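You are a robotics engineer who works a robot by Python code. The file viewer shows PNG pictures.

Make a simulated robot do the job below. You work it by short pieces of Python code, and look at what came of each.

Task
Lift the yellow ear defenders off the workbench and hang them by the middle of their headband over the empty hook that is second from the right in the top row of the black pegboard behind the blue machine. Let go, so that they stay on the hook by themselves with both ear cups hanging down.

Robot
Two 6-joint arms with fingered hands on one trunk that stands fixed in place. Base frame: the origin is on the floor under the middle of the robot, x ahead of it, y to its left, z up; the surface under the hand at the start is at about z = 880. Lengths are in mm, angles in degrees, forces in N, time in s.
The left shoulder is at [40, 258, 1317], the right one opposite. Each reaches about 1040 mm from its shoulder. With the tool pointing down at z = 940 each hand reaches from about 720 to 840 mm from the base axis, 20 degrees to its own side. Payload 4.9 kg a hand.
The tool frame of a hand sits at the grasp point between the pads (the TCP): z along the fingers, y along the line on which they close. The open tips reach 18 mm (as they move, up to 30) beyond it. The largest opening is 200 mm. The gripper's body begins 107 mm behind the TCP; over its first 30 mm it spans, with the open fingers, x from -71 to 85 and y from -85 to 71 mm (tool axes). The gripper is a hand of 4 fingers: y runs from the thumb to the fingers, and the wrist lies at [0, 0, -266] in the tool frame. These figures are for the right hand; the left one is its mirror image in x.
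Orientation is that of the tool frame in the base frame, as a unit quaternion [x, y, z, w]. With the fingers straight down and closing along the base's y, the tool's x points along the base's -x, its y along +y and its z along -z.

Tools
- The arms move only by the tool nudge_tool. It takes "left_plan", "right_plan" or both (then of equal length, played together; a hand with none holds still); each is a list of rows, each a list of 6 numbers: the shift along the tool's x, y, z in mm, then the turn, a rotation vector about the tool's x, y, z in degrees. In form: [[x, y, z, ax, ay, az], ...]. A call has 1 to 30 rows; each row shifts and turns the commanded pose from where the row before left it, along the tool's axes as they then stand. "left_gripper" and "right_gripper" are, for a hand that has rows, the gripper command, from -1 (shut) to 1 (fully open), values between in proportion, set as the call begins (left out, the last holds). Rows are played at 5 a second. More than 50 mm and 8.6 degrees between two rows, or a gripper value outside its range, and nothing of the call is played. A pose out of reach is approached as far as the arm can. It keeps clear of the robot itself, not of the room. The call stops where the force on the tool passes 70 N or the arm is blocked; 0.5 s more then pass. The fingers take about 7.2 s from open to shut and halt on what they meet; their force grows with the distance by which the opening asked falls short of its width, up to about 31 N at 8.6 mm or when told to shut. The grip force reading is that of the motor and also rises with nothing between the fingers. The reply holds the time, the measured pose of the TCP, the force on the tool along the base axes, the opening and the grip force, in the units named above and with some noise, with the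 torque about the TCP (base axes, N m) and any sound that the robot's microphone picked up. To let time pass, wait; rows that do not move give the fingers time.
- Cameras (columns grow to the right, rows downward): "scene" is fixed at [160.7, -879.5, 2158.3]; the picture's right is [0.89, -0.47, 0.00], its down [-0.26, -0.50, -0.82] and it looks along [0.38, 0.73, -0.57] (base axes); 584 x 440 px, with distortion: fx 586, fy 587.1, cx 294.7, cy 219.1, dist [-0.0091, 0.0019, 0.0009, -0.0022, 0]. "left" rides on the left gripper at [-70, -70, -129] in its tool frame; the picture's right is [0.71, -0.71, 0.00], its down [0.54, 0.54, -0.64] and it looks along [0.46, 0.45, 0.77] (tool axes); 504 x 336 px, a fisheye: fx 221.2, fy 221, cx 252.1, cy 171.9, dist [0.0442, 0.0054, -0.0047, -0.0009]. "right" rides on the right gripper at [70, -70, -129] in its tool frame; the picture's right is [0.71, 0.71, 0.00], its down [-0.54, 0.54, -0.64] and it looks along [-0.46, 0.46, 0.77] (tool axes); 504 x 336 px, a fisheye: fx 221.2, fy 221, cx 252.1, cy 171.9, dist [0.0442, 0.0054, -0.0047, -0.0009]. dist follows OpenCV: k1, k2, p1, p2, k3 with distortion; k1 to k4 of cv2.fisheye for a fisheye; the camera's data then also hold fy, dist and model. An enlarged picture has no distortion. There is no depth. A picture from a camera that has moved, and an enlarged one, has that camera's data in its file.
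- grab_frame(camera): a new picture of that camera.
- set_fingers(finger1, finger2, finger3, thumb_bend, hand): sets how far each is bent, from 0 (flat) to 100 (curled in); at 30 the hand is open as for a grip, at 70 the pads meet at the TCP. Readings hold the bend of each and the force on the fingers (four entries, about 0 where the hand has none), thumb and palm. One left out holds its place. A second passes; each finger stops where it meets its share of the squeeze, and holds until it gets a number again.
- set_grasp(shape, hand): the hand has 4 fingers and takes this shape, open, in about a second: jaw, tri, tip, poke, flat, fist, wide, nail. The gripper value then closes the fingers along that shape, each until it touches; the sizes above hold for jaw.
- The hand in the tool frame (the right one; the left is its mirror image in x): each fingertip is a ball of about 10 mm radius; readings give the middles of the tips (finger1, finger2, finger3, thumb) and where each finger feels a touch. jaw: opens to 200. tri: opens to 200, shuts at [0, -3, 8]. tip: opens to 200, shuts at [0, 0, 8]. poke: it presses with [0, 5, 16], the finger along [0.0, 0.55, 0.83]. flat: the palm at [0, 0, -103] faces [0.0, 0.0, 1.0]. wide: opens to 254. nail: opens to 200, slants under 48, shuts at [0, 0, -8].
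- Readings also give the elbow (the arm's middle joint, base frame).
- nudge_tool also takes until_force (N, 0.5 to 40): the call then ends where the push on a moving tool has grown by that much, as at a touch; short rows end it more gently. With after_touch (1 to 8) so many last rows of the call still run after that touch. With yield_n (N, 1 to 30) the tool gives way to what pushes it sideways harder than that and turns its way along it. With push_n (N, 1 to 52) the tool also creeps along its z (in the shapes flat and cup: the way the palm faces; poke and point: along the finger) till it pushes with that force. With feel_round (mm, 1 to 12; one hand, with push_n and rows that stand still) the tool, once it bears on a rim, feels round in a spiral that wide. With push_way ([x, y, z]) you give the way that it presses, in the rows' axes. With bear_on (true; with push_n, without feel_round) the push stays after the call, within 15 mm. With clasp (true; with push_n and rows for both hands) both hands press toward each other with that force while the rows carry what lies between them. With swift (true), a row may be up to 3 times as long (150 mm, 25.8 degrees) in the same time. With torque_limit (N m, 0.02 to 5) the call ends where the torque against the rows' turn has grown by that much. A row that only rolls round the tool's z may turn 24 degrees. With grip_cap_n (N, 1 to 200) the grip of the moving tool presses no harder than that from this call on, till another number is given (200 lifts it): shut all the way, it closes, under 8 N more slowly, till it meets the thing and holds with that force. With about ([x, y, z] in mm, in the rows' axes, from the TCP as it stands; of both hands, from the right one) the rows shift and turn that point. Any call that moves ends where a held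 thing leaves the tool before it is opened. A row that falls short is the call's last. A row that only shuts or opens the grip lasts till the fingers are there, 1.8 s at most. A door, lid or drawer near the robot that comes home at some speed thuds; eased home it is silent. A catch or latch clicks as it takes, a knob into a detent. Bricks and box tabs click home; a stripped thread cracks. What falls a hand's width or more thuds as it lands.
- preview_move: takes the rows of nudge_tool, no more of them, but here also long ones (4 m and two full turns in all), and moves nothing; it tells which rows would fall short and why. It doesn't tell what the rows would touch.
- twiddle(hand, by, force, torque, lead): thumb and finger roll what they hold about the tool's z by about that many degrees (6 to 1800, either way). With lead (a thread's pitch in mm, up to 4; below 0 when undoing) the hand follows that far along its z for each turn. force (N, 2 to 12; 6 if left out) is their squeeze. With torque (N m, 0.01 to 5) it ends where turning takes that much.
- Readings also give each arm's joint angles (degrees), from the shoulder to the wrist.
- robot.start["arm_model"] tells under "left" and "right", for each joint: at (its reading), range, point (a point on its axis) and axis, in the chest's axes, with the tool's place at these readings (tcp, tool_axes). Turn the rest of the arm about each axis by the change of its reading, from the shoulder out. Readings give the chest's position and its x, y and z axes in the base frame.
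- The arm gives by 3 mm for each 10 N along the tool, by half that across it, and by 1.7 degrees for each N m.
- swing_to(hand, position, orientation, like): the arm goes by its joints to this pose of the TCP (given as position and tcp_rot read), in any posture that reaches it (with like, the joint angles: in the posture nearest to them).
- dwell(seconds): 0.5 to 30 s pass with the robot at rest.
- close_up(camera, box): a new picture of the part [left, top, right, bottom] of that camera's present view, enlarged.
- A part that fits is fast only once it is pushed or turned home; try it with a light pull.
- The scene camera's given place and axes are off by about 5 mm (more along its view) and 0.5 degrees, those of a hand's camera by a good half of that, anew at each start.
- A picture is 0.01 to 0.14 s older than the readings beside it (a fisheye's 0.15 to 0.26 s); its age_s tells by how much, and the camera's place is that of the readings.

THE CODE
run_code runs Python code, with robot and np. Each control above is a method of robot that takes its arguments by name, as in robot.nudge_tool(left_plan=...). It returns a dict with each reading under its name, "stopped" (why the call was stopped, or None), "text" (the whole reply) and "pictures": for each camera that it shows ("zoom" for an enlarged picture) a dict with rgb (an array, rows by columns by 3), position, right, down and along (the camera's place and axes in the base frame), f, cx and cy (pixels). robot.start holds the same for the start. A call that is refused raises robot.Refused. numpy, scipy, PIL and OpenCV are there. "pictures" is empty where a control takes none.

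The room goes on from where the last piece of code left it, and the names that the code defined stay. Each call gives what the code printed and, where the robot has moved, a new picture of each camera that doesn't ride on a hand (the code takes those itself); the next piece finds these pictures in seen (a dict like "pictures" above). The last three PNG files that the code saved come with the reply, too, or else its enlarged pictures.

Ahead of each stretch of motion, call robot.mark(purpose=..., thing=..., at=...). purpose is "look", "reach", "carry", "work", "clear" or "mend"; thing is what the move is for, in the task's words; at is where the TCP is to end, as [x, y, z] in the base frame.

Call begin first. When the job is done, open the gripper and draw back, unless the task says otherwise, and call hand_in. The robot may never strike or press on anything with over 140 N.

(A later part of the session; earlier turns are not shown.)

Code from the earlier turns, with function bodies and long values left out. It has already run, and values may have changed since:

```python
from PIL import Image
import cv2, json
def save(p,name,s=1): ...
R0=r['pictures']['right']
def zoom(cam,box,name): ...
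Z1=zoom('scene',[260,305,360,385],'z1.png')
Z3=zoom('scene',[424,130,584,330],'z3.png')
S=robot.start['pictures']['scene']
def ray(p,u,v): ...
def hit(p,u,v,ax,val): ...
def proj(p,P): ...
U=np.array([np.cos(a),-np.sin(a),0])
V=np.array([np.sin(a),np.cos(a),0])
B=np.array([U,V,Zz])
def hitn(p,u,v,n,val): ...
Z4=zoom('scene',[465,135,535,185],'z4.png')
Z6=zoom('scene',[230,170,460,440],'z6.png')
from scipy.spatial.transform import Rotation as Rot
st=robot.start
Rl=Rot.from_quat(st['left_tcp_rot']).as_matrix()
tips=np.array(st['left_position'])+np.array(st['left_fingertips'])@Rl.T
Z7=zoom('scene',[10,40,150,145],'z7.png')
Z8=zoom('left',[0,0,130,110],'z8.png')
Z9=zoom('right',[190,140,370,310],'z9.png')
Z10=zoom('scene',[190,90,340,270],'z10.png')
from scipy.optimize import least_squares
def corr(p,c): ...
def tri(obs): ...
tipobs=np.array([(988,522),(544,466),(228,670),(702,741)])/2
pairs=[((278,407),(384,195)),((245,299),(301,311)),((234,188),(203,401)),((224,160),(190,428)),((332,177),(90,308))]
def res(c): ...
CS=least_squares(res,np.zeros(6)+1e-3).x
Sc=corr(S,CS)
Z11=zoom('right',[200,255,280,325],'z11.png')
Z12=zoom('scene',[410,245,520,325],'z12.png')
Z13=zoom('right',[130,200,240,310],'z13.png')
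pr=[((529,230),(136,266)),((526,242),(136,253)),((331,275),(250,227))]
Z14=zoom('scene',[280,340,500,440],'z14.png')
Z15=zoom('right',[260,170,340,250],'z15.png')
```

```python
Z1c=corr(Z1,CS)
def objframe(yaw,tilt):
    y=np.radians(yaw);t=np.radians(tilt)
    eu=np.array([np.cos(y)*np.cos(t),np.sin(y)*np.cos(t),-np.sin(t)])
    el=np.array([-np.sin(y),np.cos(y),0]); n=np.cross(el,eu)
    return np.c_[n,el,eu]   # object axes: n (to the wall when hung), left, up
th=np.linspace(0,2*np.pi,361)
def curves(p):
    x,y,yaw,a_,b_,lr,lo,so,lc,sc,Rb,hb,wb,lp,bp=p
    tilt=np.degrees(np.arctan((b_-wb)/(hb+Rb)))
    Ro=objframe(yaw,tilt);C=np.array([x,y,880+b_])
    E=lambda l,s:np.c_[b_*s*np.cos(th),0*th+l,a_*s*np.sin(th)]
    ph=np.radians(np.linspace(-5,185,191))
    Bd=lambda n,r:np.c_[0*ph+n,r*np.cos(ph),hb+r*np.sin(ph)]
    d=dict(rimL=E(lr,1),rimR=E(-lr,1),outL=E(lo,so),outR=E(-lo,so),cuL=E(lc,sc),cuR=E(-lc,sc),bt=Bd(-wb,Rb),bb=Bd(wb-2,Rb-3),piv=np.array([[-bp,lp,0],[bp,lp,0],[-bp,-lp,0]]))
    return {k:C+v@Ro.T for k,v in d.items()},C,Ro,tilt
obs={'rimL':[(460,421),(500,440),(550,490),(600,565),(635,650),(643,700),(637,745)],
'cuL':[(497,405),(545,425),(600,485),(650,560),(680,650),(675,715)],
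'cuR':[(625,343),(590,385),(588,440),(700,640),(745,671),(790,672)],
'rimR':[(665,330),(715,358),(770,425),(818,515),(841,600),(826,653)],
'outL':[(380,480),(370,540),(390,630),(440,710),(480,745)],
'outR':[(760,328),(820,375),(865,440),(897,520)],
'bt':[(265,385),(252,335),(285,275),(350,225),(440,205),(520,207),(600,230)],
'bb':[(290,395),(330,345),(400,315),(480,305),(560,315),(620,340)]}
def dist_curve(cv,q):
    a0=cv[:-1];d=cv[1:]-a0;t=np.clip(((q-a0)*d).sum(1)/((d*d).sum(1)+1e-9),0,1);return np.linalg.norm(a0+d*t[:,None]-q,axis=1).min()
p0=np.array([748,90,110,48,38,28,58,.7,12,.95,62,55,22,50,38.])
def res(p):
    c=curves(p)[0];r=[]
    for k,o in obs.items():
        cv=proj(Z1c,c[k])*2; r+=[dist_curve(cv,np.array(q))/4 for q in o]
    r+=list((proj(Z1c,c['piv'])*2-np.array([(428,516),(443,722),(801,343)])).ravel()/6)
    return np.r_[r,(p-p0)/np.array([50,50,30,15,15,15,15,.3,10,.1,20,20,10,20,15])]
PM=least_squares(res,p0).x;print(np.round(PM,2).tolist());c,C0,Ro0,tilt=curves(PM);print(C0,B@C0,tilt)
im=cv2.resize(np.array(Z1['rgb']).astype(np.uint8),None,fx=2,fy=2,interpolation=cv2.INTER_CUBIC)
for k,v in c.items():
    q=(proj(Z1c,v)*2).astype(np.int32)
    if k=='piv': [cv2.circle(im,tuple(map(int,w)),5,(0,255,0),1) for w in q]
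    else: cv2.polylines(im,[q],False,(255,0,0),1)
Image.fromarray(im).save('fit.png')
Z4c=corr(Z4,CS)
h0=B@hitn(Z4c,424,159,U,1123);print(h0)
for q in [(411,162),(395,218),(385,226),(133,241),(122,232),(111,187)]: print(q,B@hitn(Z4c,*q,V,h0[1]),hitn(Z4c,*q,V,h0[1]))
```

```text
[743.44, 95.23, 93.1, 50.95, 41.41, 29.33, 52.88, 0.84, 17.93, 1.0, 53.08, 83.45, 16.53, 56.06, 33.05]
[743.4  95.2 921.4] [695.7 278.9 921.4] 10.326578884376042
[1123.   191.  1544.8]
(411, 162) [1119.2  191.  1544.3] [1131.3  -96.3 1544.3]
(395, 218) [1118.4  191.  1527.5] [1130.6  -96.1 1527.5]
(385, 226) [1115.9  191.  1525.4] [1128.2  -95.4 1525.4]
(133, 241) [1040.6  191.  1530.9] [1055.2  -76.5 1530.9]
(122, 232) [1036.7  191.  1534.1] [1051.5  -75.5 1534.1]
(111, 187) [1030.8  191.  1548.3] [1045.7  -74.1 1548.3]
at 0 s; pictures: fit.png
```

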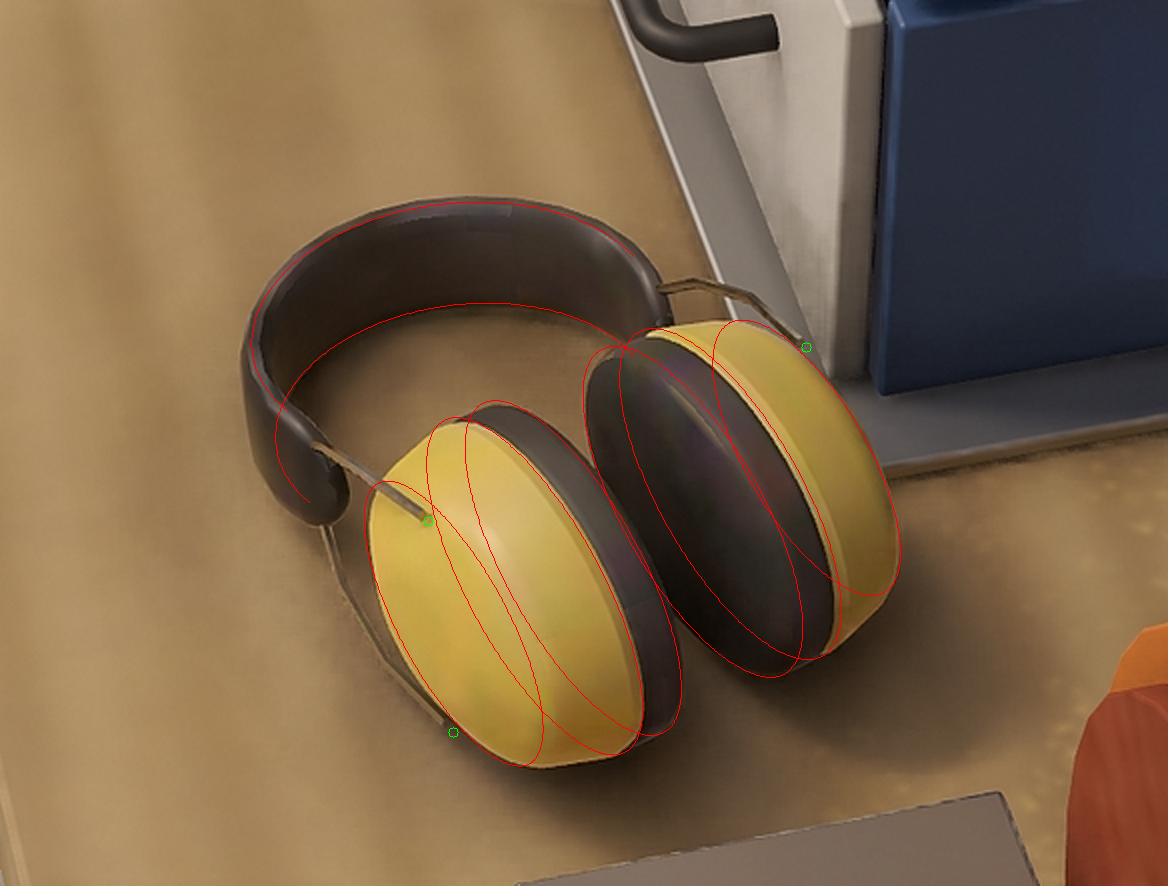

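```python
AM=st['arm_model']['right'];CH=np.array([0,0,1317.])
def fk(q):
    Rm=np.eye(3);t=np.zeros(3);pts=[]
    for i in range(7):
        ax=np.array(AM['axis'][i]);p=np.array(AM['point'][i]);pts.append(Rm@p+t+CH)
        if np.linalg.norm(ax)<.5: continue
        Ri=Rot.from_rotvec(ax/np.linalg.norm(ax)*np.radians(q[i]-AM['at'][i])).as_matrix()
        t=t+Rm@(p-Ri@p);Rm=Rm@Ri
    return Rm@np.array(AM['tcp'])+t+CH,Rm@np.array(AM['tool_axes']).T,np.array(pts)
idx=[0,1,3,4,5,6];rg=np.array(AM['range'])[idx]
def ik(P,Rm,q0):
    def full(x): q=np.zeros(7);q[idx]=x;return q
    def r(x):
        p,R_,_=fk(full(x));return np.r_[p-P,5*np.degrees(Rot.from_matrix(R_@Rm.T).as_rotvec())]
    s=least_squares(r,np.clip(np.array(q0,float)[idx],rg[:,0]+.01,rg[:,1]-.01),bounds=(rg[:,0],rg[:,1]));return full(s.x),np.linalg.norm(s.fun)
q0=np.array(st['right_joint angles']);SH=np.array([40,-258,1317.])
for e in [2,5,10,15,20,25,30,40]:
    q=q0.copy();q[3]=e;print(e,np.linalg.norm(fk(q)[2][5]-SH))
def Ry(d): return Rot.from_euler('y',d,degrees=True).as_matrix()
def Rz(d): return Rot.from_euler('z',d,degrees=True).as_matrix()
def Rx(d): return Rot.from_euler('x',d,degrees=True).as_matrix()
G0=np.array([[0,0,1],[0,-1,0],[1,0,0.]]).T   # tool axes in object frame
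def grasp(rel,up=12): 
    Rg=Ry(-rel)@G0; return np.array([0,0,up])-20*Rg[:,2],Rg
for yw in [93,105]:
  for rel in [15,20,25,30]:
    pg,Rg=grasp(rel);Ro=objframe(yw,10);P=C0+Ro@pg;Rm=Ro@Rg
    print('pick',yw,rel,P,np.round(Rm[:,2],2).tolist(),np.linalg.norm(P-266*Rm[:,2]-SH))
HK=B.T@np.array([1064,191,1532.])
for rel in [20,25]:
  for pit in [0,5,10,15]:
    o=[]
    for yw in [0,5,10,15,20]:
        pg,Rg=grasp(rel);Ro=B.T@Rz(yw)@Ry(pit);C=HK-Ro@[0,0,131];P=C+Ro@pg;Rm=Ro@Rg
        o.append(np.linalg.norm(P-266*Rm[:,2]-SH))
    print('hang',rel,pit,np.array(o))
Z14c=corr(Z14,CS)
for nm,s,r_ in [('table corner',(180,266),(249,331)),('base screw',(77,357),(353,172)),('blue screw',(371,139),(12,450)),('handle',(124,85),(336,481)),('blue corner',(150,170),(284,375))]:
    P,e=tri([(Z14c,*s),(Z15,*r_)]);print(nm,P,B@P,e)
print('disc',[B@hitn(Z14c,u,v,U,735) for u,v in [(197,290),(197,255),(212,230),(245,265),(270,340),(275,410)]])
print('blue',[B@hitn(Sc,u/2,v/2,U,785) for u,v in [(675,680),(682,520),(642,440)]],[B@hitn(Sc,u/2,v/2,U,905) for u,v in [(745,388)]])
```

```text
2 772.0857762677784
5 773.1840704319352
10 773.8379744615241
15 773.0203070971853
20 770.7326295008937
25 766.979309612658
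30 761.7675141163254
40 747.0110726570962
pick 93 15 [742.9 105.3 939.2] [-0.0, 0.09, -1.0] 790.0661905411148
pick 93 20 [743.  103.6 939. ] [-0.01, 0.17, -0.98] 781.3960089700194
pick 93 25 [743.1 101.9 938.6] [-0.01, 0.26, -0.97] 773.8911437478599
pick 93 30 [743.2 100.2 938.1] [-0.02, 0.34, -0.94] 767.6436391275834
pick 105 15 [740.8 105.  939.2] [-0.02, 0.08, -1.0] 792.6635666612439
pick 105 20 [741.3 103.3 939. ] [-0.04, 0.17, -0.98] 788.9538369033413
pick 105 25 [741.7 101.6 938.6] [-0.07, 0.25, -0.97] 786.3936003227076
pick 105 30 [742.2 100.  938.1] [-0.09, 0.33, -0.94] 785.0136553362288
hang 20 0 [814.8 803.6 794.7 788.4 784.8]
hang 20 5 [800.  787.8 778.2 771.3 767.3]
hang 20 10 [788.  774.9 764.6 757.2 752.9]
hang 20 15 [779.  765.1 754.2 746.4 741.9]
hang 25 0 [823.3 812.6 804.2 798.2 794.7]
hang 25 5 [806.  794.2 784.9 778.3 774.5]
hang 25 10 [791.4 778.6 768.5 761.3 757.1]
hang 25 15 [779.7 766.  755.2 747.5 743. ]
table corner [ 735.6  -80.1 1012.4] [ 732.1  107.2 1012.4] [2.3 2.3]
base screw [636.9 -62.2 918.8] [632.1  99.8 918.8] [1.8 1.8]
blue screw [1075.    47.5  903.8] [1028.6  316.   903.8] [3.1 3.1]
handle [837.5 190.9 972.4] [762.7 395.2 972.4] [1.9 1.9]
blue corner [826.9 118.9 909.9] [770.5 322.8 909.9] [4.5 4.5]
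disc [array([ 735. ,   62.1, 1031.6]), array([ 735.,   69., 1071.]), array([ 735. ,   39.9, 1135.8]), array([ 735. ,  -34.3, 1175.9]), array([ 735. ,  -95.1, 1158.3]), array([ 735. , -119.2, 1102.6])]
blue [array([785. , 345.2, 885.9]), array([ 785. ,  353.1, 1180.1]), array([ 785. ,  549.8, 1177. ])] [array([ 905. ,  465.1, 1301.1])]
at 0 s; pictures: none, as the robot has not moved
```

```python
from scipy.spatial.transform import Slerp
from math import comb
def bez(ctrl,s):
    n=len(ctrl)-1;return sum(comb(n,i)*s**i*(1-s)**(n-i)*np.array(c,float) for i,c in enumerate(ctrl))
def ease(t,a=.25):
    v=1/(1-a)
    return v*t*t/(2*a) if t<a else (1-v*(1-t)**2/(2*a) if t>1-a else v*(t-a/2))
def path(ctrl,Ra,Rb,n,r0=0,r1=1):
    ss=np.linspace(0,1,400);P=np.array([bez(ctrl,s) for s in ss]);L=np.r_[0,np.cumsum(np.linalg.norm(np.diff(P,axis=0),axis=1))]+ss*1e-6
    sl=Slerp([0,1],Rot.from_matrix([Ra,Rb]));out=[]
    for i in range(1,n+1):
        e=ease(i/n);s=np.interp(e*L[-1],L,ss);w=np.clip((e-r0)/(r1-r0),0,1)
        if r0>0 or r1<1: w=ease(w,.15)
        out.append((bez(ctrl,s),sl(np.clip(w,0,1)).as_matrix()))
    return out
def rows(cur,poses):
    P,Rm=cur;o=[]
    for p,r in poses:
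        o.append(np.r_[Rm.T@(p-P),np.degrees(Rot.from_matrix(Rm.T@r).as_rotvec())].tolist());P,Rm=p,r
    a_=np.array(o);print('rows',len(o),'max step',np.linalg.norm(a_[:,:3],axis=1).max().round(1),np.linalg.norm(a_[:,3:],axis=1).max().round(1))
    return o
def pose(r): return np.array(r['right_position'],float),Rot.from_quat(r['right_tcp_rot']).as_matrix()
def show(r):
    print('stopped',r['stopped'],'t',r['time_s'])
    for k in r:
        if k.startswith('right_'): print(' ',k,r[k])
    for l in r['text'].split('\n'):
        if not l.startswith(('left_','right_','chest','time_s')): print(' >',l)
def check(poses,q,every=3):
    for i,(p,r) in enumerate(poses):
        q,e=ik(p,r,q)
        if i%every==0 or i==len(poses)-1: print(i,B@p,q,round(e,1),'elbow',B@fk(q)[2][3])
    return q
cur=pose(st)
def grasp(rel,up=10,l=22,n=0):
    Rg=Ry(-rel)@G0; return np.array([n,l,up])-18*Rg[:,2],Rg
pg,Rg=grasp(22);Ro=objframe(95,10);PG=C0+Ro@pg;RG=Ro@Rg
PRE=PG-190*RG[:,2];print(PG,PRE)
p1=path([cur[0],[560,-250,1400],PRE-170*RG[:,2],PRE],cur[1],RG,26,0,.9)
q=check(p1,q0);q=check(path([PRE,PG],RG,RG,6),q)
Roh=B.T@Rz(13)@Ry(10);PH=HK-Roh@[0,0,131]+Roh@pg;RH=Roh@Rg
PH0=PH+[0,0,35]-130*U
p2=path([PG,PG-300*RG[:,2],PH0-200*U,PH0],RG,RH,30,.15,1)
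q=check(p2,q);q=check(path([PH0,PH+[0,0,35]],RH,RH,6)+[(PH,RH)],q)
print(robot.preview_move(right_plan=rows(cur,p1+[(PG,RG)]))['text'])
```

```text
[721.   99.4 937.3] [ 724.4   60.  1123.1]
0 [ 585.5 -527.4 1404.9] [  1.  131.    0.   71.7 -97.1 129.   29.6] 0.0 elbow [ 202.  -505.4 1562.1]
3 [ 588.3 -475.8 1403.7] [  0.3 134.9   0.   76.8 -89.  124.1  38.9] 0.0 elbow [ 200.3 -487.7 1580.7]
6 [ 596.9 -363.5 1397.2] [ -4.7 146.6   0.   82.6 -69.2 113.8  62.3] 0.0 elbow [ 211.4 -423.8 1624.9]
9 [ 611.4 -230.8 1381.7] [ -2.1 147.    0.   93.8 -51.2  96.6  92.6] 72.0 elbow [ 197.3 -425.5 1628.5]
12 [ 630.  -100.3 1355.8] [ -2.4 147.    0.  103.  -33.5  77.7 117. ] 143.7 elbow [ 199.2 -425.  1628.3]
15 [ 651.6   26.  1315.9] [ -5.7 147.    0.  110.9 -15.4  58.6 133.9] 215.2 elbow [ 216.1 -420.6 1625.2]
18 [ 673.8  143.1 1254.3] [-11.8 147.    0.  117.2   5.4  42.4 139.3] 287.2 elbow [ 247.9 -412.3 1616.5]
21 [ 686.5  220.3 1174.3] [-19.4 147.    0.  120.6  24.   33.5 126. ] 342.6 elbow [ 285.4 -402.6 1601.2]
24 [ 686.3  239.4 1126.5] [-23.7 147.    0.  121.5  32.   30.7 117.3] 357.1 elbow [ 305.4 -397.4 1590.4]
25 [ 686.1  240.1 1123.1] [-24.  147.    0.  121.5  32.5  30.6 116.8] 357.6 elbow [ 306.8 -397.1 1589.6]
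0 [ 685.1  242.9 1109.4] [-25.2 147.    0.  121.7  34.5  30.  114.4] 359.7 elbow [ 312.3 -395.6 1586.2]
3 [676.6 267.  988.9] [-36.2 147.    0.  121.9  53.6  27.2  91.2] 385.4 elbow [ 359.2 -383.5 1550.1]
5 [672.9 277.3 937.3] [-41.  147.    0.  121.4  61.1  27.5  81.3] 400.0 elbow [ 377.3 -378.8 1531.7]
0 [673.  277.  939.1] [-40.8 147.    0.  121.4  60.8  27.5  81.6] 399.5 elbow [ 376.7 -378.9 1532.4]
3 [674.9 271.7 966. ] [-38.3 147.    0.  121.7  57.   27.3  86.7] 391.7 elbow [ 367.4 -381.3 1542.2]
6 [ 678.9  260.5 1025.5] [-32.8 147.    0.  122.1  47.9  27.5  98.4] 376.9 elbow [ 345.4 -387.  1562.3]
9 [ 684.7  246.5 1106.2] [-26.5 147.    0.  122.7  48.7  29.5 104.4] 339.1 elbow [ 318.  -394.2 1582.6]
12 [ 692.9  233.8 1187.5] [-21.2 147.    0.  124.3  65.9  31.7  97.8] 288.8 elbow [ 293.7 -400.4 1596.9]
15 [ 706.5  222.6 1268.2] [-16.3 147.    0.  125.9  84.1  35.2  89. ] 258.2 elbow [ 270.3 -406.5 1608.1]
18 [ 732.1  213.2 1346. ] [-12.8 147.    0.  126.4  99.8  41.2  80.8] 253.1 elbow [ 252.7 -411.1 1614.9]
21 [ 781.5  206.5 1410.9] [-12.4 147.    0.  124.1 109.9  49.2  76. ] 277.5 elbow [ 250.8 -411.6 1615.5]
24 [ 845.8  204.1 1439.8] [-15.5 147.    0.  119.5 113.9  55.9  75.6] 318.1 elbow [ 266.2 -407.6 1609.8]
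27 [ 884.1  203.8 1444. ] [-17.7 147.    0.  116.  113.3  56.6  77.8] 336.2 elbow [ 277.1 -404.8 1605.1]
29 [ 891.4  203.7 1444.1] [-18.2 147.    0.  115.2 112.9  56.5  78.3] 339.0 elbow [ 279.3 -404.2 1604.1]
0 [ 901.1  203.7 1444.1] [-18.7 147.    0.  114.2 112.4  56.3  79.1] 342.5 elbow [ 282.  -403.5 1602.8]
3 [ 985.3  203.7 1444.1] [-23.6 147.    0.  105.8 108.   55.1  85.9] 376.4 elbow [ 305.  -397.5 1590.6]
6 [1021.4  203.7 1409.1] [-27.8 147.    0.  102.5 106.4  56.1  87.1] 390.6 elbow [ 323.8 -392.6 1578.6]
rows 27 max step 190.0 5.7
right hand would fall short: row 8, 9, 10, 11, 12, 13, 14, 15, 16, 17, 18, 19, 20, 21, 22, 23, 24, 25, 26, 27 (row 8: joint 2 at its end (1 is at the shoulder); short by 42.0 mm and 5.0 degrees; no clear posture reaches the last pose from here)
right fingertips at the last pose, as now bent (base frame): [[712.0, 206.0, 953.0], [830.0, 110.0, 931.0], [730.0, -6.0, 908.0], [612.0, 91.0, 931.0]]
at 0 s; pictures: scene
```

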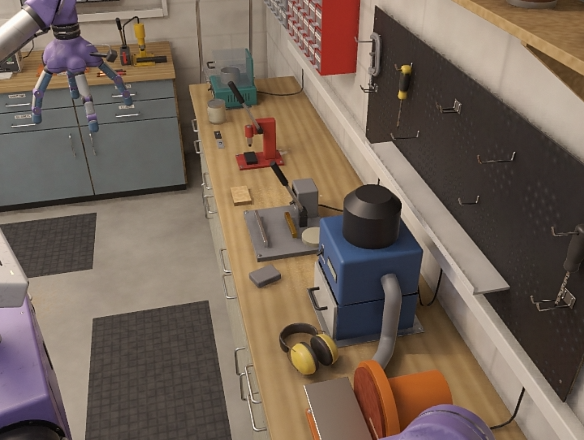

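```python
def allik(P,Rm,n=40):
    rs=np.random.RandomState(0);out=[]
    for i in range(n):
        q=np.zeros(7);q[idx]=rs.uniform(rg[:,0],rg[:,1]);q,e=ik(P,Rm,q)
        if not any(np.abs(q-o[0]).max()<2 for o in out): out.append((q,e))
    out.sort(key=lambda o:o[1]);return [o for o in out if o[1]<out[0][1]+15]
for rel in [22,26,30]:
    pg,Rg=grasp(rel);Ro=objframe(95,10);PG=C0+Ro@pg;RG=Ro@Rg
    print(rel,'pick',allik(PG,RG))
    Roh=B.T@Rz(13)@Ry(10);PH=HK-Roh@[0,0,131]+Roh@pg;RH=Roh@Rg
    print(rel,'hang',allik(PH,RH),np.linalg.norm(PH-266*RH[:,2]-SH))
print('start',allik(*cur))
```

```text
22 pick [(array([ 67.5, -23. ,   0. ,  22.5, 149.4, 108.5, 161.3]), np.float64(11.998424820021851)), (array([  67.6,  -23. ,    0. ,   22.4,   39. , -108.4,   50.9]), np.float64(12.006948587563203))]
22 hang [(array([ 80.8, -15.8,   0. ,  22.5,  86.5,  18.8, -12.2]), np.float64(7.286520762559987e-13)), (array([ 79.6, -15.9,   0. ,  24.8, -79.4, -18.7, 172. ]), np.float64(2.0658692266867966)), (array([  83.7,  -15.8,    0. ,   16.9,  -93.3,  -19.4, -172. ]), np.float64(3.1669367470975383))] 768.692031791677
26 pick [(array([ 60.5, -23. ,   0. ,  34.5, 147.2, 113.8, 157.7]), np.float64(2.591165849619907)), (array([  60.5,  -23. ,    0. ,   34.5,   42.1, -113.8,   52.7]), np.float64(2.6082232999058674))]
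26 hang [(array([  83.3,  -15.6,    0. ,   15. , -112.6,  -20.8, -152.3]), np.float64(7.046870730885942e-13)), (array([ 83.2, -15.6,   0. ,  15.2,  57.1,  20.7,  17. ]), np.float64(2.4836334720252957e-12)), (array([ 75.5, -15.8,   0. ,  30.9, -82.1, -16.7, 172. ]), np.float64(13.269409754905796))] 772.595830998697
30 pick [(array([ 58. , -22. ,   0. ,  38.5, 150. , 114.6, 156.3]), np.float64(7.980253892232948e-13)), (array([  58. ,  -22. ,    0. ,   38.4,   45.9, -114.6,   52.2]), np.float64(2.1593184848381753e-12))]
30 hang [(array([ 84.8, -15.3,   0. ,   9.7,  37.6,  25.4,  34.6]), np.float64(4.4358849499298545)), (array([  84.8,  -15.3,    0. ,    9.7, -129.6,  -25.4, -132.5]), np.float64(4.479948315590979))] 778.2579993862985
start [(array([  1. , 130.7,   0. ,  71.3, -97.6, 129.3,  29. ]), np.float64(2.6564734448113837e-13))]
at 0 s; pictures: none, as the robot has not moved
```

```python
import io,contextlib
def qrows(c,p):
    with contextlib.redirect_stdout(io.StringIO()): return rows(c,p)
curL=(np.array(st['left_position'],float),Rl)
for rel in [26,28,30,33]:
    pg,Rg=grasp(rel,up=4,l=25,n=-4);Ro=objframe(95,10);PG=C0+Ro@pg;RG=Ro@Rg
    print(rel,'pick',robot.preview_move(right_plan=qrows(cur,[(PG,RG)]))['text'].split('\n')[0],ik(PG,RG,[58,-22,0,38,150,114,156]))
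    for pit,yw in [(10,10),(10,15),(14,12)]:
        Roh=B.T@Rz(yw)@Ry(pit);PH=HK-Roh@[0,0,131]+Roh@pg;RH=Roh@Rg
        print('   hang',pit,yw,robot.preview_move(right_plan=qrows(cur,[(PH,RH)]))['text'].split('\n')[0][-110:],np.linalg.norm(PH-266*RH[:,2]-SH))
for pit in [14,18,22]:
    pg,Rg=grasp(24,up=4,l=25,n=-4);Rg=Rg@Rz(90)
    Roh=B.T@Ry(pit);PH=HK-Roh@[0,0,131]+Roh@pg;RH=Roh@Rg
    print('left hang',pit,robot.preview_move(left_plan=qrows(curL,[(PH,RH)]))['text'].split('\n')[0][-110:],np.linalg.norm(PH-266*RH[:,2]-SH*[1,-1,1]))
print('green base',[B@hit(R0,u/2,v/2,2,890) for u,v in [(418,14),(300,105),(190,115)]])
Z16=zoom('right',[0,0,200,170],'z16.png')
```

```text
26 pick right hand would fall short: row 1 (row 1: joint 2 at its end (1 is at the shoulder); short by 662.0 mm and 61.0 degrees; no clear posture reaches the last pose from here) (array([ 58.9, -23. ,   0. ,  38.1, 144.9, 116.9, 155.9]), np.float64(2.101042809814258))
   hang 10 10 (1 is at the shoulder); short by 753.0 mm and 156.0 degrees; another posture of the arm reaches the last pose) 775.0370698557107
   hang 10 15  (1 is at the shoulder); short by 394.0 mm and 83.0 degrees; another posture of the arm reaches the last pose) 764.9154966270464
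   hang 14 12 (1 is at the shoulder); short by 744.0 mm and 156.0 degrees; another posture of the arm reaches the last pose) 758.6042467067131
28 pick right hand would fall short: row 1 (row 1: joint 2 at its end (1 is at the shoulder); short by 661.0 mm and 61.0 degrees; no clear posture reaches the last pose from here) (array([ 57.5, -22.6,   0. ,  40.3, 146.2, 117.3, 155.2]), np.float64(5.255109903906629e-13))
   hang 10 10 (1 is at the shoulder); short by 753.0 mm and 156.0 degrees; no clear posture reaches the last pose from here) 777.6438140170517
   hang 10 15  (1 is at the shoulder); short by 391.0 mm and 82.0 degrees; another posture of the arm reaches the last pose) 767.6266406114946
   hang 14 12 (1 is at the shoulder); short by 744.0 mm and 156.0 degrees; another posture of the arm reaches the last pose) 760.344545627034
30 pick right hand would fall short: row 1 (row 1: joint 2 at its end (1 is at the shoulder); short by 661.0 mm and 61.0 degrees; no clear posture reaches the last pose from here) (array([ 56.8, -21.9,   0. ,  41.4, 148.3, 117.3, 154.8]), np.float64(1.9415587551165777e-10))
   hang 10 10 (1 is at the shoulder); short by 754.0 mm and 156.0 degrees; no clear posture reaches the last pose from here) 780.6736609000986
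   hang 10 15  (1 is at the shoulder); short by 387.0 mm and 81.0 degrees; another posture of the arm reaches the last pose) 770.7735264727319
   hang 14 12 (1 is at the shoulder); short by 745.0 mm and 157.0 degrees; another posture of the arm reaches the last pose) 762.5290119285959
33 pick right hand would fall short: row 1 (row 1: joint 2 at its end (1 is at the shoulder); short by 659.0 mm and 62.0 degrees; no clear posture reaches the last pose from here) (array([ 55.7, -20.9,   0. ,  42.8, 151.6, 117.1, 154.2]), np.float64(4.258890775189633e-13))
   hang 10 10 (1 is at the shoulder); short by 755.0 mm and 156.0 degrees; no clear posture reaches the last pose from here) 785.9927124465873
   hang 10 15  (1 is at the shoulder); short by 387.0 mm and 81.0 degrees; no clear posture reaches the last pose from here) 776.2906226114036
   hang 14 12 (1 is at the shoulder); short by 745.0 mm and 157.0 degrees; another posture of the arm reaches the last pose) 766.624078334024
left hang 14 (1 is at the shoulder); short by 827.0 mm and 104.0 degrees; no clear posture reaches the last pose from here) 778.2545796276293
left hang 18 (1 is at the shoulder); short by 832.0 mm and 104.0 degrees; another posture of the arm reaches the last pose) 768.6758286040556
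left hang 22 (1 is at the shoulder); short by 837.0 mm and 102.0 degrees; another posture of the arm reaches the last pose) 761.4557099078934
green base [array([ 621.7, -694. ,  890. ]), array([ 836.7, -692.9,  890. ]), array([ 999.1, -808.6,  890. ])]
z16.png (504, 504, 3) {'position': array([ 363.2, -731. , 1533.9]), 'right': array([-0.7,  0.7, -0. ]), 'down': array([0.5, 0.5, 0.6]), 'along': array([ 0.5,  0.5, -0.8]), 'f': 236.0, 'cx': 505.9, 'cy': 505.9, 'age_s': 0.201}
at 0 s; pictures: scene, z16.png
```

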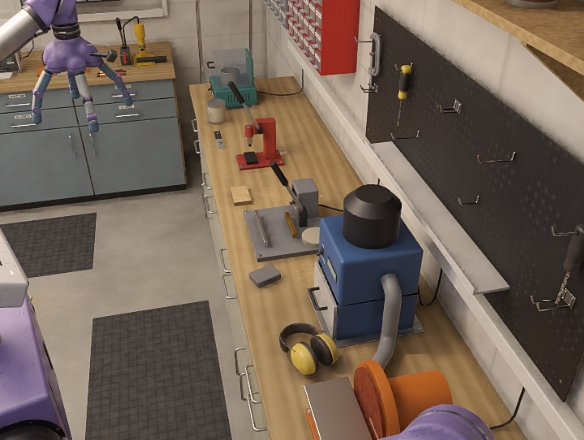

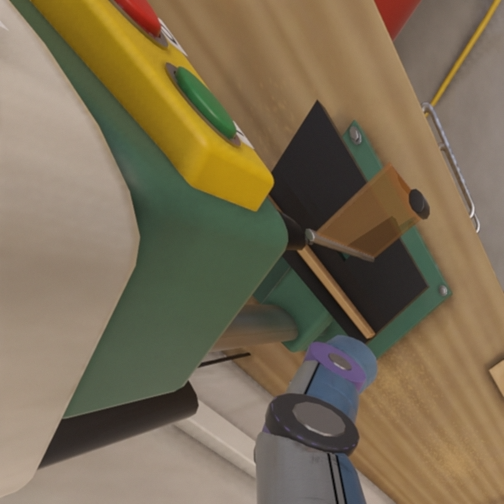

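```python
def pv(hand,P,Rm):
    t=robot.preview_move(**{hand+'_plan':qrows(cur if hand=='right' else curL,[(P,Rm)])})['text'].split('\n')[0]
    return t.split('degrees;')[-1]
for rel in [28,33]:
    pg,Rg=grasp(rel,up=4,l=25,n=-4);Ro=objframe(95,10);PG=C0+Ro@pg;RG=Ro@Rg
    for back in [0,60,190,300]:
        P=PG-back*RG[:,2]
        print(rel,back,'R',pv('right',P,RG),ik(P,RG,[58,-22,0,38,150,114,156]))
    for k in [0,90,180,270]: print('  roll',k,'R',pv('right',PG,RG@Rz(k)),'L',pv('left',PG,RG@Rz(k)))
    for dy in [30,60,90]: print('  dy',dy,pv('right',PG-[0,dy,0],RG),ik(PG-[0,dy,0],RG,[58,-22,0,38,150,114,156]))
```

```text
28 0 R  no clear posture reaches the last pose from here) (array([ 57.5, -22.6,   0. ,  40.3, 146.2, 117.3, 155.2]), np.float64(5.255109903906629e-13))
28 60 R  no clear posture reaches the last pose from here) (array([ 58.9, -21.9,   0. ,  46.5, 140.1, 129.2, 148.8]), np.float64(1.8820167442534463e-11))
28 190 R  another posture of the arm reaches the last pose) (array([ 67.2, -18.9,   0. ,  50.9, 126.6, 153.6, 132.6]), np.float64(5.731227726951393e-13))
28 300 R  no clear posture reaches the last pose from here; it does with the tool turned by [11.0, -9.0, -3.0] degrees about the base axes) (array([ 81.7, -14.9,   0. ,  39.9, 123.6, 164. , 124.3]), np.float64(11.542164561607494))
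  roll 0 R  no clear posture reaches the last pose from here) L  no clear posture reaches the last pose from here; it does with the tool turned by [-15.0, -1.0, 0.0] degrees about the base axes)
  roll 90 R  no clear posture reaches the last pose from here) L  no clear posture reaches the last pose from here; it does with the tool turned by [-15.0, -1.0, 0.0] degrees about the base axes)
  roll 180 R  no clear posture reaches the last pose from here) L  no clear posture reaches the last pose from here; it does with the tool turned by [-15.0, -1.0, 0.0] degrees about the base axes)
  roll 270 R  no clear posture reaches the last pose from here) L  no clear posture reaches the last pose from here; it does with the tool turned by [-15.0, -1.0, 0.0] degrees about the base axes)
  dy 30  no clear posture reaches the last pose from here) (array([ 54.9, -20.7,   0. ,  45.6, 143.9, 122. , 150.8]), np.float64(5.025369468660332e-13))
  dy 60  another posture of the arm reaches the last pose) (array([ 53. , -18.5,   0. ,  49.8, 142.3, 126. , 146.7]), np.float64(4.4991517333349603e-13))
  dy 90  another posture of the arm reaches the last pose) (array([ 51.5, -16.2,   0. ,  53.1, 141.3, 129.6, 142.9]), np.float64(7.373726247329669e-13))
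33 0 R  no clear posture reaches the last pose from here) (array([ 55.7, -20.9,   0. ,  42.8, 151.6, 117.1, 154.2]), np.float64(4.258890775189633e-13))
33 60 R  another posture of the arm reaches the last pose) (array([ 57. , -19.7,   0. ,  49.1, 146. , 128.9, 148.2]), np.float64(7.251422516848347e-13))
33 190 R  another posture of the arm reaches the last pose) (array([ 64.7, -15.7,   0. ,  54.2, 133. , 153.5, 132.5]), np.float64(4.591724576825776e-13))
33 300 R  no clear posture reaches the last pose from here; it does with the tool turned by [15.0, 1.0, 0.0] degrees about the base axes) (array([ 78.3, -11.1,   0. ,  43.9, 129.7, 164. , 123.7]), np.float64(14.928159713522415))
  roll 0 R  no clear posture reaches the last pose from here) L  no clear posture reaches the last pose from here; it does with the tool turned by [-30.0, -3.0, 0.0] degrees about the base axes)
  roll 90 R  no clear posture reaches the last pose from here) L  no clear posture reaches the last pose from here; it does with the tool turned by [-30.0, -3.0, 0.0] degrees about the base axes)
  roll 180 R  no clear posture reaches the last pose from here) L  no clear posture reaches the last pose from here; it does with the tool turned by [-30.0, -3.0, 0.0] degrees about the base axes)
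  roll 270 R  no clear posture reaches the last pose from here) L  no clear posture reaches the last pose from here; it does with the tool turned by [-30.0, -3.0, 0.0] degrees about the base axes)
  dy 30  another posture of the arm reaches the last pose) (array([ 53.5, -18.8,   0. ,  47.3, 150. , 121.5, 150.3]), np.float64(5.978269748013919e-13))
  dy 60  another posture of the arm reaches the last pose) (array([ 51.9, -16.6,   0. ,  51. , 148.8, 125.2, 146.6]), np.float64(5.857208484023421e-11))
  dy 90  another posture of the arm reaches the last pose) (array([ 50.6, -14.2,   0. ,  53.9, 148.2, 128.6, 143.2]), np.float64(5.000646686116615e-13))
at 0 s; pictures: scene
```

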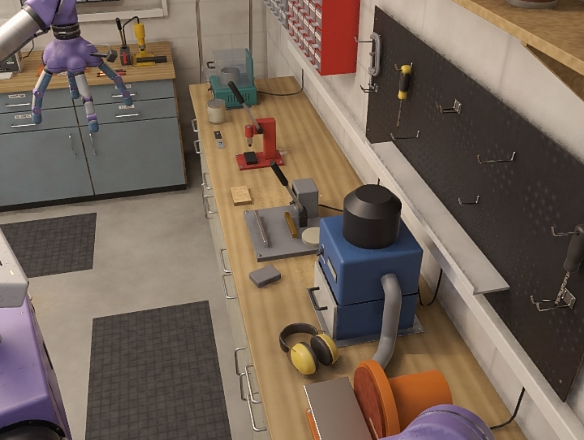

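```python
AM=st['arm_model']['left'];SH=np.array([40,258,1317.]);q0=np.array(st['left_joint angles'])
def pose(r): return np.array(r['left_position'],float),Rot.from_quat(r['left_tcp_rot']).as_matrix()
def show(r):
    print('stopped',r['stopped'])
    for l in r['text'].split('\n'):
        if not l.startswith(('right_','chest')): print(' ',l)
def graspL(rel,up=3,l=29,n=-2,side=0):
    Rg=Rz(side)@Ry(-rel)@G0@Rz(90); return np.array([n,l,up])-18*Rg[:,2],Rg
for rel in [18,21,24]:
  for yw in [93,105]:
    pg,Rg=graspL(rel);Ro=objframe(yw,10);PG=C0+Ro@pg;RG=Ro@Rg
    print(rel,yw,'pick',PG,allik(PG,RG,16),pv('left',PG,RG))
  Roh=B.T@Ry(18);PH=HK-Roh@[0,0,131]+Roh@pg;RH=Roh@Rg
  print(rel,'hang',allik(PH,RH,16),np.linalg.norm(PH-266*RH[:,2]-SH))
print(np.round(RG,2).tolist())
```

```text
18 93 pick [714.4  94.5 940.7] [(array([ 50.8, -18.6,   0. ,  54.9, 106.1, 139.5,  48. ]), np.float64(5.249937899371059e-13)), (array([  50.9,  -18.6,    0. ,   54.9,   33.2, -139.5,  -24.9]), np.float64(1.1423022014790619e-12))]  another posture of the arm reaches the last pose)
18 105 pick [715.2  88.5 940.7] [(array([  53. ,  -18.5,    0. ,   51.1,   34.8, -139.7,  -11.6]), np.float64(8.278007432377423e-13))]  another posture of the arm reaches the last pose)
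18 hang [(array([  87.4,  -17.6,    0. ,   18.4,   -6.4,  -18.7, -165.4]), np.float64(5.235679889117424e-13))] 771.4105483956649
21 93 pick [714.5  93.6 940.5] [(array([ 51.6, -19.7,   0. ,  52.8, 103.2, 138.8,  48.9]), np.float64(5.201983467778984e-13)), (array([  51.6,  -19.6,    0. ,   52.8,   29.4, -138.8,  -25. ]), np.float64(2.523539179260727e-12))]  no clear posture reaches the last pose from here; it does with the tool turned by [-15.0, -1.0, 0.0] degrees about the base axes)
21 105 pick [715.5  87.6 940.5] [(array([ 54.6, -19.3,   0. ,  47.6, 105.1, 139.1,  62.1]), np.float64(8.509576236895026e-13)), (array([  54.6,  -19.3,    0. ,   47.6,   31.8, -139.1,  -11.3]), np.float64(2.4740744243779367e-12))]  another posture of the arm reaches the last pose)
21 hang [(array([  85. ,  -17.8,    0. ,   20.6,   -9.7,  -15.2, -164.7]), np.float64(8.117635343860839e-13)), (array([ 94.9, -16.4,   0. ,   2. ,  11.1,  -3.8, 172. ]), np.float64(12.883560234783305)), (array([  94.7,  -16.3,    0. ,    2. , -164. ,    3.3,  -16.4]), np.float64(14.214600828505898))] 770.1296550515005
24 93 pick [714.5  92.7 940.3] [(array([ 52.5, -20.6,   0. ,  50.4, 100.6, 138. ,  50. ]), np.float64(3.725704297021043e-13)), (array([  52.5,  -20.6,    0. ,   50.4,   25.6, -138. ,  -25.1]), np.float64(3.8744061356327695e-12))]  no clear posture reaches the last pose from here; it does with the tool turned by [-15.0, -1.0, 0.0] degrees about the base axes)
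24 105 pick [715.7  86.7 940.3] [(array([ 56.5, -20. ,   0. ,  43.6, 103.4, 138.3,  63.6]), np.float64(8.453441788015858e-13)), (array([  56.5,  -20. ,    0. ,   43.6,   28.9, -138.3,  -10.9]), np.float64(1.2254342085862359e-12))]  no clear posture reaches the last pose from here; it does with the tool turned by [-14.0, -4.0, 0.0] degrees about the base axes)
24 hang [(array([  83.7,  -17.8,    0. ,   21. ,  -15.7,  -10.7, -161.4]), np.float64(5.457971397387255e-13)), (array([ 93.9, -17.5,   0. ,   2. , -93. ,  -3.5, -84.4]), np.float64(1.9566535739689535))] 769.9111161097945
[[0.97, 0.25, -0.06], [0.26, -0.94, 0.23], [0.0, -0.24, -0.97]]
at 0 s; pictures: scene
```

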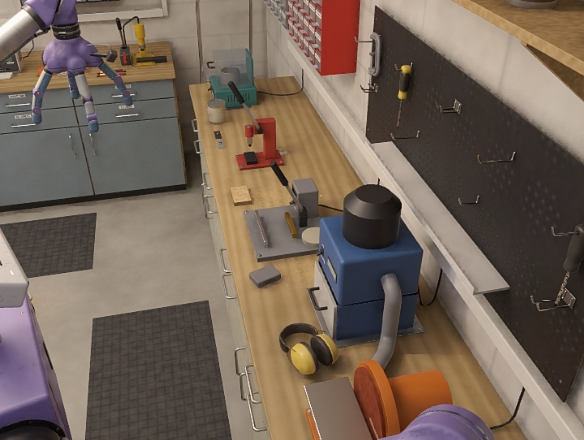

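```python
pg,Rg=graspL(17,n=-4,side=4);Ro=objframe(95,10);PG=C0+Ro@pg;RG=Ro@Rg
PA=np.array([630,100,1150.]);RA=Ry(-24)@RG
print(allik(PA,RA,16),pv('left',PA,RA))
qA,e=ik(PA,RA,[60,-18,0,70,40,-140,-20]);print(qA,e)
PRE=PG-80*RG[:,2]
q=check(path([PA,PRE-70*RG[:,2],PRE],RA,RG,10),qA);q=check(path([PRE,PG],RG,RG,4),q)
Roh=B.T@Ry(18);PH=HK-Roh@[0,0,131]+Roh@pg;RH=Roh@Rg
PH0=PH+[0,0,38]-130*U
p2=path([PG,PG+[-10,0,250],PH0-150*U-[0,0,60],PH0],RG,RH,30,.1,.95)
q=check(p2,q);q=check(path([PH0,PH+[0,0,38]],RH,RH,6)+[(PH,RH)],q,1)
```

```text
[(array([  42.6,  -23. ,    0. ,   98.9,   47.7, -164. ,  -16.5]), np.float64(64.00365138110108)), (array([ 42.6, -23. ,   0. ,  98.9,  79.1, 164. ,  14.9]), np.float64(64.01852145544703))]  no clear posture reaches the last pose from here)
[  42.6  -23.     0.    98.9   47.7 -164.   -16.5] 64.00365137668624
0 [ 588.5  255.1 1147.7] [  43.2  -23.     0.    97.5   47.7 -164.   -16. ] 62.0 elbow [ 261.2  183.8 1088.9]
3 [ 634.5  256.7 1114.2] [  50.3  -23.     0.    79.8   47.7 -164.   -10. ] 32.3 elbow [ 286.5  190.4 1122.6]
6 [ 672.8  260.3 1060.2] [  58.6  -19.9    0.    58.7   54.8 -164.    -3.4] 3.7 elbow [ 312.1  216.2 1162. ]
9 [ 677.3  263.6 1021.9] [  61.8  -17.8    0.    47.5   52.3 -156.4   -8.3] 0.0 elbow [ 320.5  231.8 1177.7]
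0 [ 675.9  264.8 1008.7] [  60.5  -17.7    0.    47.9   49.8 -153.8  -10.7] 0.0 elbow [ 317.5  231.6 1170.5]
3 [669.  271.  942.7] [  55.2  -17.     0.    47.9   39.2 -141.5  -20.9] 0.0 elbow [ 303.1  232.4 1140.4]
0 [668.9 271.  944.4] [  55.3  -17.1    0.    48.    39.5 -141.9  -20.6] 0.0 elbow [ 303.3  232.3 1140.7]
3 [668.2 270.5 970.3] [  56.4  -17.3    0.    49.8   44.2 -148.1  -16.2] 0.0 elbow [ 306.4  231.5 1146.9]
6 [ 668.6  268.4 1027.3] [  59.3  -18.3    0.    52.7   56.  -163.    -4.7] 0.0 elbow [ 314.5  227.5 1164.3]
9 [ 673.9  263.1 1104.3] [  59.   -23.     0.    63.1   40.6 -161.4  -23.5] 17.4 elbow [ 311.8  197.  1168.1]
12 [ 686.   255.3 1180.7] [  60.9  -23.     0.    70.8   24.1 -145.6  -57.5] 69.8 elbow [ 316.4  198.2 1178.3]
15 [ 706.5  245.7 1255.1] [  58.8  -23.     0.    83.1   13.5 -126.2  -93.4] 100.4 elbow [ 311.4  196.9 1167.1]
18 [ 737.8  235.2 1325.4] [  54.1  -23.     0.    93.2    9.7 -102.  -128.7] 99.1 elbow [ 298.4  193.5 1142. ]
21 [ 782.9  225.5 1387.8] [  51.6  -23.     0.    93.5   10.6  -76.8 -159.3] 64.3 elbow [ 290.9  191.5 1129.4]
24 [ 834.2  219.9 1430.3] [  56.2  -23.     0.    84.2    9.7  -62.5 -172. ] 27.6 elbow [ 304.4  195.  1152.9]
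27 [ 866.3  218.8 1447.1] [  61.2  -23.     0.    76.     5.2  -57.8 -169.8] 16.1 elbow [ 317.2  198.4 1180.3]
29 [ 872.7  218.8 1449.8] [  62.2  -23.     0.    74.3    4.2  -56.9 -169.2] 13.7 elbow [ 319.5  199.  1185.9]
0 [ 882.3  218.8 1449.8] [  63.3  -23.     0.    71.9    2.6  -55.2 -168.4] 10.5 elbow [ 321.8  199.6 1192. ]
1 [ 908.8  218.8 1449.8] [  66.6  -23.     0.    64.7   -2.   -50.5 -165.6] 1.2 elbow [ 328.2  201.2 1210.4]
2 [ 937.7  218.8 1449.8] [  71.6  -21.7    0.    54.9   -4.5  -44.9 -163.5] 0.0 elbow [ 337.   211.6 1238.3]
3 [ 966.6  218.8 1449.8] [  78.1  -20.3    0.    42.4   -7.6  -37.9 -160.8] 0.0 elbow [ 344.4  222.  1276.8]
4 [ 993.1  218.8 1449.8] [  88.3  -19.1    0.    23.   -14.2  -27.5 -155.1] 0.0 elbow [ 346.7  230.4 1339.4]
5 [1002.7  218.8 1449.8] [  95.4  -18.7    0.     9.7  -21.3  -20.4 -148.9] 4.2 elbow [ 341.6  231.8 1382.8]
6 [1002.7  218.8 1411.8] [  96.5  -18.8    0.     2.5  -35.4  -14.6 -136.9] 0.0 elbow [ 340.3  230.8 1389.3]
at 0 s; pictures: scene
```

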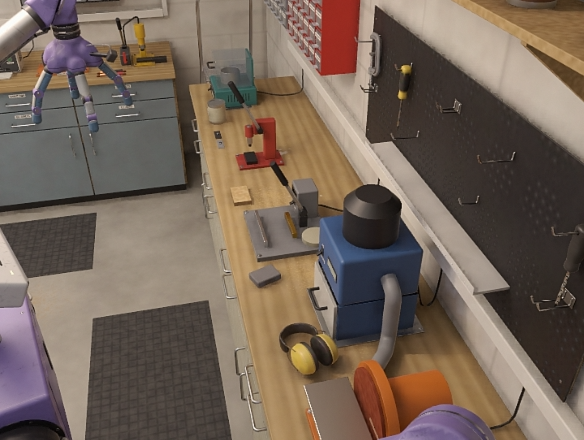

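```python
def boxd(P,lo,hi):
    d=np.maximum(np.array(lo)-P,P-np.array(hi));return np.linalg.norm(np.maximum(d,0),axis=1)+np.minimum(d.max(1),0)
def roomd(Pw):
    P=Pw@B.T
    rr=np.hypot(P[:,0]-905,P[:,1]-462)-78;zz=P[:,2]-1310
    d={'blue':boxd(P,[768,330,880],[1025,570,1185]),'handle':boxd(P,[735,385,955],[775,510,990]),'motor':np.hypot(np.maximum(rr,0),np.maximum(zz,0)),
       'hose':boxd(P,[810,90,880],[925,340,1160]),'disc':boxd(P,[730,-140,880],[795,110,1190]),'table':boxd(P,[615,-140,880],[735,115,1020]),
       'tray':boxd(P,[1020,95,1222],[1125,1000,1255]),'board':1120-P[:,0],'press':boxd(P,[620,760,880],[960,1070,1200])}
    k=min(d,key=lambda k:d[k].min());return k,round(float(d[k].min()))
def handpts(r=(110,110,110,110)):
    o=[]
    for d,ri in zip([(-1,0),(0,1),(1,0),(0,-1)],r):
        d=np.array(d);rk=min(100,45+.5*ri)
        for rr,z in [(ri,25),(ri+13,10),(ri+13,-15),(rk+16,-62),(75,-115)]: o.append([*(d*rr),z])
    for k in range(8): o+= [[60*np.cos(k*np.pi/4),60*np.sin(k*np.pi/4),z] for z in (-140,-266)]
    o+=[[-90,-70,-129],[-70,-90,-129],[-80,-80,-110],[-80,-80,-150]]
    return np.array(o,float)
HP=handpts()
def swingcheck(qe,pr=False):
    Pa=fk(q0)[0];Pb=fk(qe)[0];dev=0;zmin=1e9;cl=('',1e9);L=0;last=Pa
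    for s in np.linspace(0,1,31):
        p,R_,_=fk(q0+(qe-q0)*s);t=np.clip((p-Pa)@(Pb-Pa)/((Pb-Pa)@(Pb-Pa)),0,1);L+=np.linalg.norm(p-last);last=p
        dev=max(dev,np.linalg.norm(Pa+t*(Pb-Pa)-p));zmin=min(zmin,p[2]);c=roomd(p+HP@R_.T);cl=min(cl,c,key=lambda c:c[1])
        if pr: print(round(s,2),B@p,np.round(B@R_[:,2],2).tolist(),c)
    return round(dev),round(zmin-Pb[2]),cl,round(L)
for P,lean in [((720,130,1130),12),((730,170,1170),28),((730,220,1230),45),((740,280,1300),62),((740,330,1400),85)]:
    for nm,roll,seed in [('A+',0,[60,-15,0,70,100,140,40]),('C-',-90,[60,-15,0,70,40,-140,70])]:
        R_=Ry(-lean)@objframe(90,0)@G0@Rz(90+roll);q,e=ik(np.array(P,float),R_,seed)
        print(P,lean,nm,q,round(e),swingcheck(q))
```

```text
(720, 130, 1130) 12 A+ [ 54.7 -15.7   0.   77.1  91.8 164.   19.4] 18 (350, -33, ('blue', -7), 1407)
(720, 130, 1130) 12 C- [  54.7  -15.6    0.    77.1   60.5 -164.    78. ] 18 (497, -53, ('press', -59), 1482)
(730, 170, 1170) 28 A+ [ 49.8 -13.2   0.   92.9 102.2 152.9  25. ] 0 (318, -35, ('blue', 15), 1344)
(730, 170, 1170) 28 C- [  49.8  -13.2    0.    92.9   50.8 -152.9   63.6] 0 (420, -26, ('press', -20), 1291)
(730, 220, 1230) 45 A+ [ 45.6  -7.5   0.  106.6 120.7 136.5  36.3] 0 (292, -37, ('press', 63), 1316)
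(730, 220, 1230) 45 C- [  45.6   -7.5    0.   106.6   43.6 -136.5   49.2] 0 (335, -4, ('press', 14), 1108)
(740, 280, 1300) 62 A+ [ 43.7   5.1   0.  113.5 145.7 116.9  52.9] 0 (278, -33, ('press', 102), 1343)
(740, 280, 1300) 62 C- [  43.8    5.2    0.   113.5   44.1 -116.9   41.2] 0 (265, 0, ('press', 82), 965)
(740, 330, 1400) 85 A+ [ 41.4  15.8   0.  118.2 164.   88.7  72.1] 11 (251, -30, ('press', 105), 1299)
(740, 330, 1400) 85 C- [ 40.7  19.5   0.  118.   39.6 -86.1  34.5] 0 (174, 0, ('blue', 158), 802)
at 0 s; pictures: none, as the robot has not moved
```

```python
def graspL(rel,up=0,l=29,n=-6,side=0):
    Rg=Rz(side)@Ry(-rel)@G0; return np.array([n,l,up])-18*Rg[:,2],Rg
pg,Rg=graspL(17);Ro=objframe(95,10);PG=C0+Ro@pg;RG=Ro@Rg
qG,e=ik(PG,RG,[55,-17,0,48,40,-140,70]);print(PG,qG,e,roomd(PG+HP@RG.T))
PRE=PG+[-25,0,85];RPRE=Ry(-5)@Rx(-5)@RG
qP,e=ik(PRE,RPRE,qG);print(PRE,qP,e,roomd(PRE+HP@RPRE.T))
best=[]
for x in [620,660,700]:
  for y in [200,250,300,350]:
    for z in [1150,1220,1290,1360]:
      for lean in [45,60,75]:
        for yw in [0,-15,-30]:
          R_=Rz(yw)@Ry(-lean)@objframe(90,0)@G0;P=np.array([x,y,z],float);q,e=ik(P,R_,[42,10,0,115,42,-100,40])
          if e>.5 or q[1]<-18 or q[3]>138 or abs(q[5])>155: continue
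          sc=swingcheck(q)
          if sc[0]<185 and sc[1]>-30: best.append((sc[3]+np.linalg.norm(P-PRE),P,lean,yw,q,sc))
best.sort(key=lambda b:b[0])
for b in best[:10]: print(b)
```

```text
[714.7  91.6 945.2] [  51.3  -18.4    0.    55.    35.2 -140.4   68. ] 7.785901122922518e-13 ('blue', 20)
[ 689.7   91.6 1030.2] [  47.6  -20.2    0.    74.3   55.3 -164.    84.2] 3.4524417034999213 ('blue', 28)
(np.float64(950.3954557321522), array([ 620.,  300., 1220.]), 75, -15, array([ -1.7,  80.6,   0. , 136. ,  37.8, -42.4,  69. ]), (106, 0, ('blue', 183), 660))
(np.float64(953.3102903948011), array([ 620.,  300., 1150.]), 75, -15, array([ -7.6,  63.7,   0. , 133.9,  33.8, -42.2,  54.1]), (107, 0, ('blue', 164), 703))
(np.float64(970.5018264989668), array([ 620.,  250., 1150.]), 75, -30, array([ -2.3,  55.2,   0. , 129.3,  64.8, -40. ,  16.1]), (147, 0, ('press', 153), 760))
(np.float64(985.404354693308), array([ 660.,  350., 1150.]), 75, -15, array([ -4.2,  66.1,   0. , 124.8,  42.2, -34.7,  44. ]), (120, 0, ('press', 126), 699))
(np.float64(987.0275354991325), array([ 660.,  350., 1220.]), 75, -15, array([  1. ,  77.8,   0. , 126.6,  47.7, -36.1,  52.9]), (123, 0, ('press', 146), 665))
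(np.float64(991.8760366241971), array([ 620.,  250., 1220.]), 75, -30, array([  5.5,  62.7,   0. , 131.3,  69.4, -44.1,  25.4]), (152, 0, ('blue', 171), 735))
(np.float64(994.5018264989668), array([ 620.,  250., 1150.]), 75, -15, array([ -0.7,  32. ,   0. , 135.9,  42.1, -62.5,  30.2]), (139, 0, ('blue', 148), 784))
(np.float64(1004.2462215787104), array([ 660.,  300., 1150.]), 75, -15, array([  2.3,  43.9,   0. , 127.6,  46.8, -52.5,  31. ]), (140, 0, ('press', 112), 762))
(np.float64(1009.9738515839003), array([ 620.,  200., 1150.]), 75, -30, array([  2.7,  31.6,   0. , 131.4,  62.4, -60.7,  11.8]), (173, 0, ('press', 135), 834))
(np.float64(1012.2995738202433), array([ 620.,  300., 1290.]), 75, -15, array([ 11.4,  77.4,   0. , 135.8,  56.8, -52.2,  59.7]), (141, 0, ('blue', 213), 672))
at 0 s; pictures: none, as the robot has not moved
```

```python
PRE=PG+[-12,3,75];RPRE=Ry(-7)@Rx(-5)@RG
qP,e=ik(PRE,RPRE,qG);print(PRE,qP,e,roomd(PRE+HP@RPRE.T))
for P,lean,yw in [((650,280,1270),74,-15),((650,280,1230),72,-15),((640,270,1200),72,-15)]:
    R_=Rz(yw)@Ry(-lean)@objframe(90,0)@G0;P=np.array(P,float);q,e=ik(P,R_,[42,10,0,115,42,-100,40]);print(P,q,e,swingcheck(q),pv('left',P,R_))
PA=np.array([650,280,1230.]);RA=Rz(-15)@Ry(-72)@objframe(90,0)@G0;qA,e=ik(PA,RA,[42,10,0,115,42,-100,40])
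p1=path([PA,[690,150,1120],PRE],RA,RPRE,14)
q=qA
for p,r in p1:
    q,e=ik(p,r,q);print(p,q,round(e,1),roomd(p+HP@r.T),(p+HP@r.T)[:,2].min().round())
```

```text
[ 702.7   94.6 1020.2] [  47.3  -19.5    0.    73.5   47.7 -155.    76.1] 8.251729742681614e-13 ('blue', 20)
[ 650.  280. 1270.] [ 19.8  41.9   0.  131.9  60.5 -77.9  40.8] 5.322179266258503e-13 (177, 0, ('press', 157), 783)  another posture of the arm reaches the last pose)
[ 650.  280. 1230.] [ 15.2  41.    0.  131.6  58.  -75.4  38.5] 8.130236122095533e-13 (176, 0, ('press', 136), 791)  another posture of the arm reaches the last pose)
[ 640.  270. 1200.] [ 10.1  38.8   0.  133.4  53.4 -72.6  37. ] 1.1677301825686125e-12 (167, 0, ('press', 137), 790)  another posture of the arm reaches the last pose)
[ 650.9  277.1 1227.5] [ 16.1  38.4   0.  131.5  58.3 -78.7  38.3] 0.0 ('blue', 187) 1108.0
[ 653.5  268.5 1220.1] [ 18.5  31.1   0.  130.9  58.6 -87.7  38. ] 0.0 ('blue', 181) 1102.0
[ 657.9  254.2 1207.6] [  21.8   20.4    0.   129.5   57.8 -100.7   38.3] 0.0 ('blue', 166) 1093.0
[ 663.6  235.2 1190.3] [  25.2    8.4    0.   126.9   54.9 -114.4   39.2] 0.0 ('blue', 136) 1081.0
[ 669.4  215.9 1171.9] [  28.1   -1.4    0.   123.2   50.5 -124.4   40.4] 0.0 ('blue', 105) 1069.0
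[ 675.   197.  1153.1] [  30.5   -8.6    0.   118.8   45.9 -131.3   42.1] 0.0 ('blue', 76) 1057.0
[ 680.3  178.6 1133.6] [  32.7  -13.6    0.   113.6   42.1 -136.4   44.9] 0.0 ('blue', 55) 1045.0
[ 685.4  160.8 1113.5] [  35.   -16.9    0.   107.6   39.9 -140.6   49. ] 0.0 ('blue', 39) 1033.0
[ 690.1  143.7 1092.8] [  37.4  -18.8    0.   100.9   39.4 -144.6   54.4] 0.0 ('blue', 25) 1021.0
[ 694.5  127.4 1071.4] [  40.1  -19.7    0.    93.5   40.8 -148.6   60.9] 0.0 ('blue', 14) 1010.0
[ 698.3  112.6 1049.9] [  42.9  -19.9    0.    85.6   43.5 -152.    67.7] 0.0 ('blue', 10) 998.0
[ 700.8  102.3 1033.6] [  45.3  -19.8    0.    79.1   45.9 -154.    72.6] 0.0 ('blue', 16) 990.0
[ 702.2   96.5 1023.6] [  46.8  -19.6    0.    75.    47.3 -154.8   75.3] 0.0 ('blue', 19) 985.0
[ 702.7   94.6 1020.2] [  47.3  -19.5    0.    73.5   47.7 -155.    76.1] 0.0 ('blue', 20) 983.0
at 0 s; pictures: scene
```

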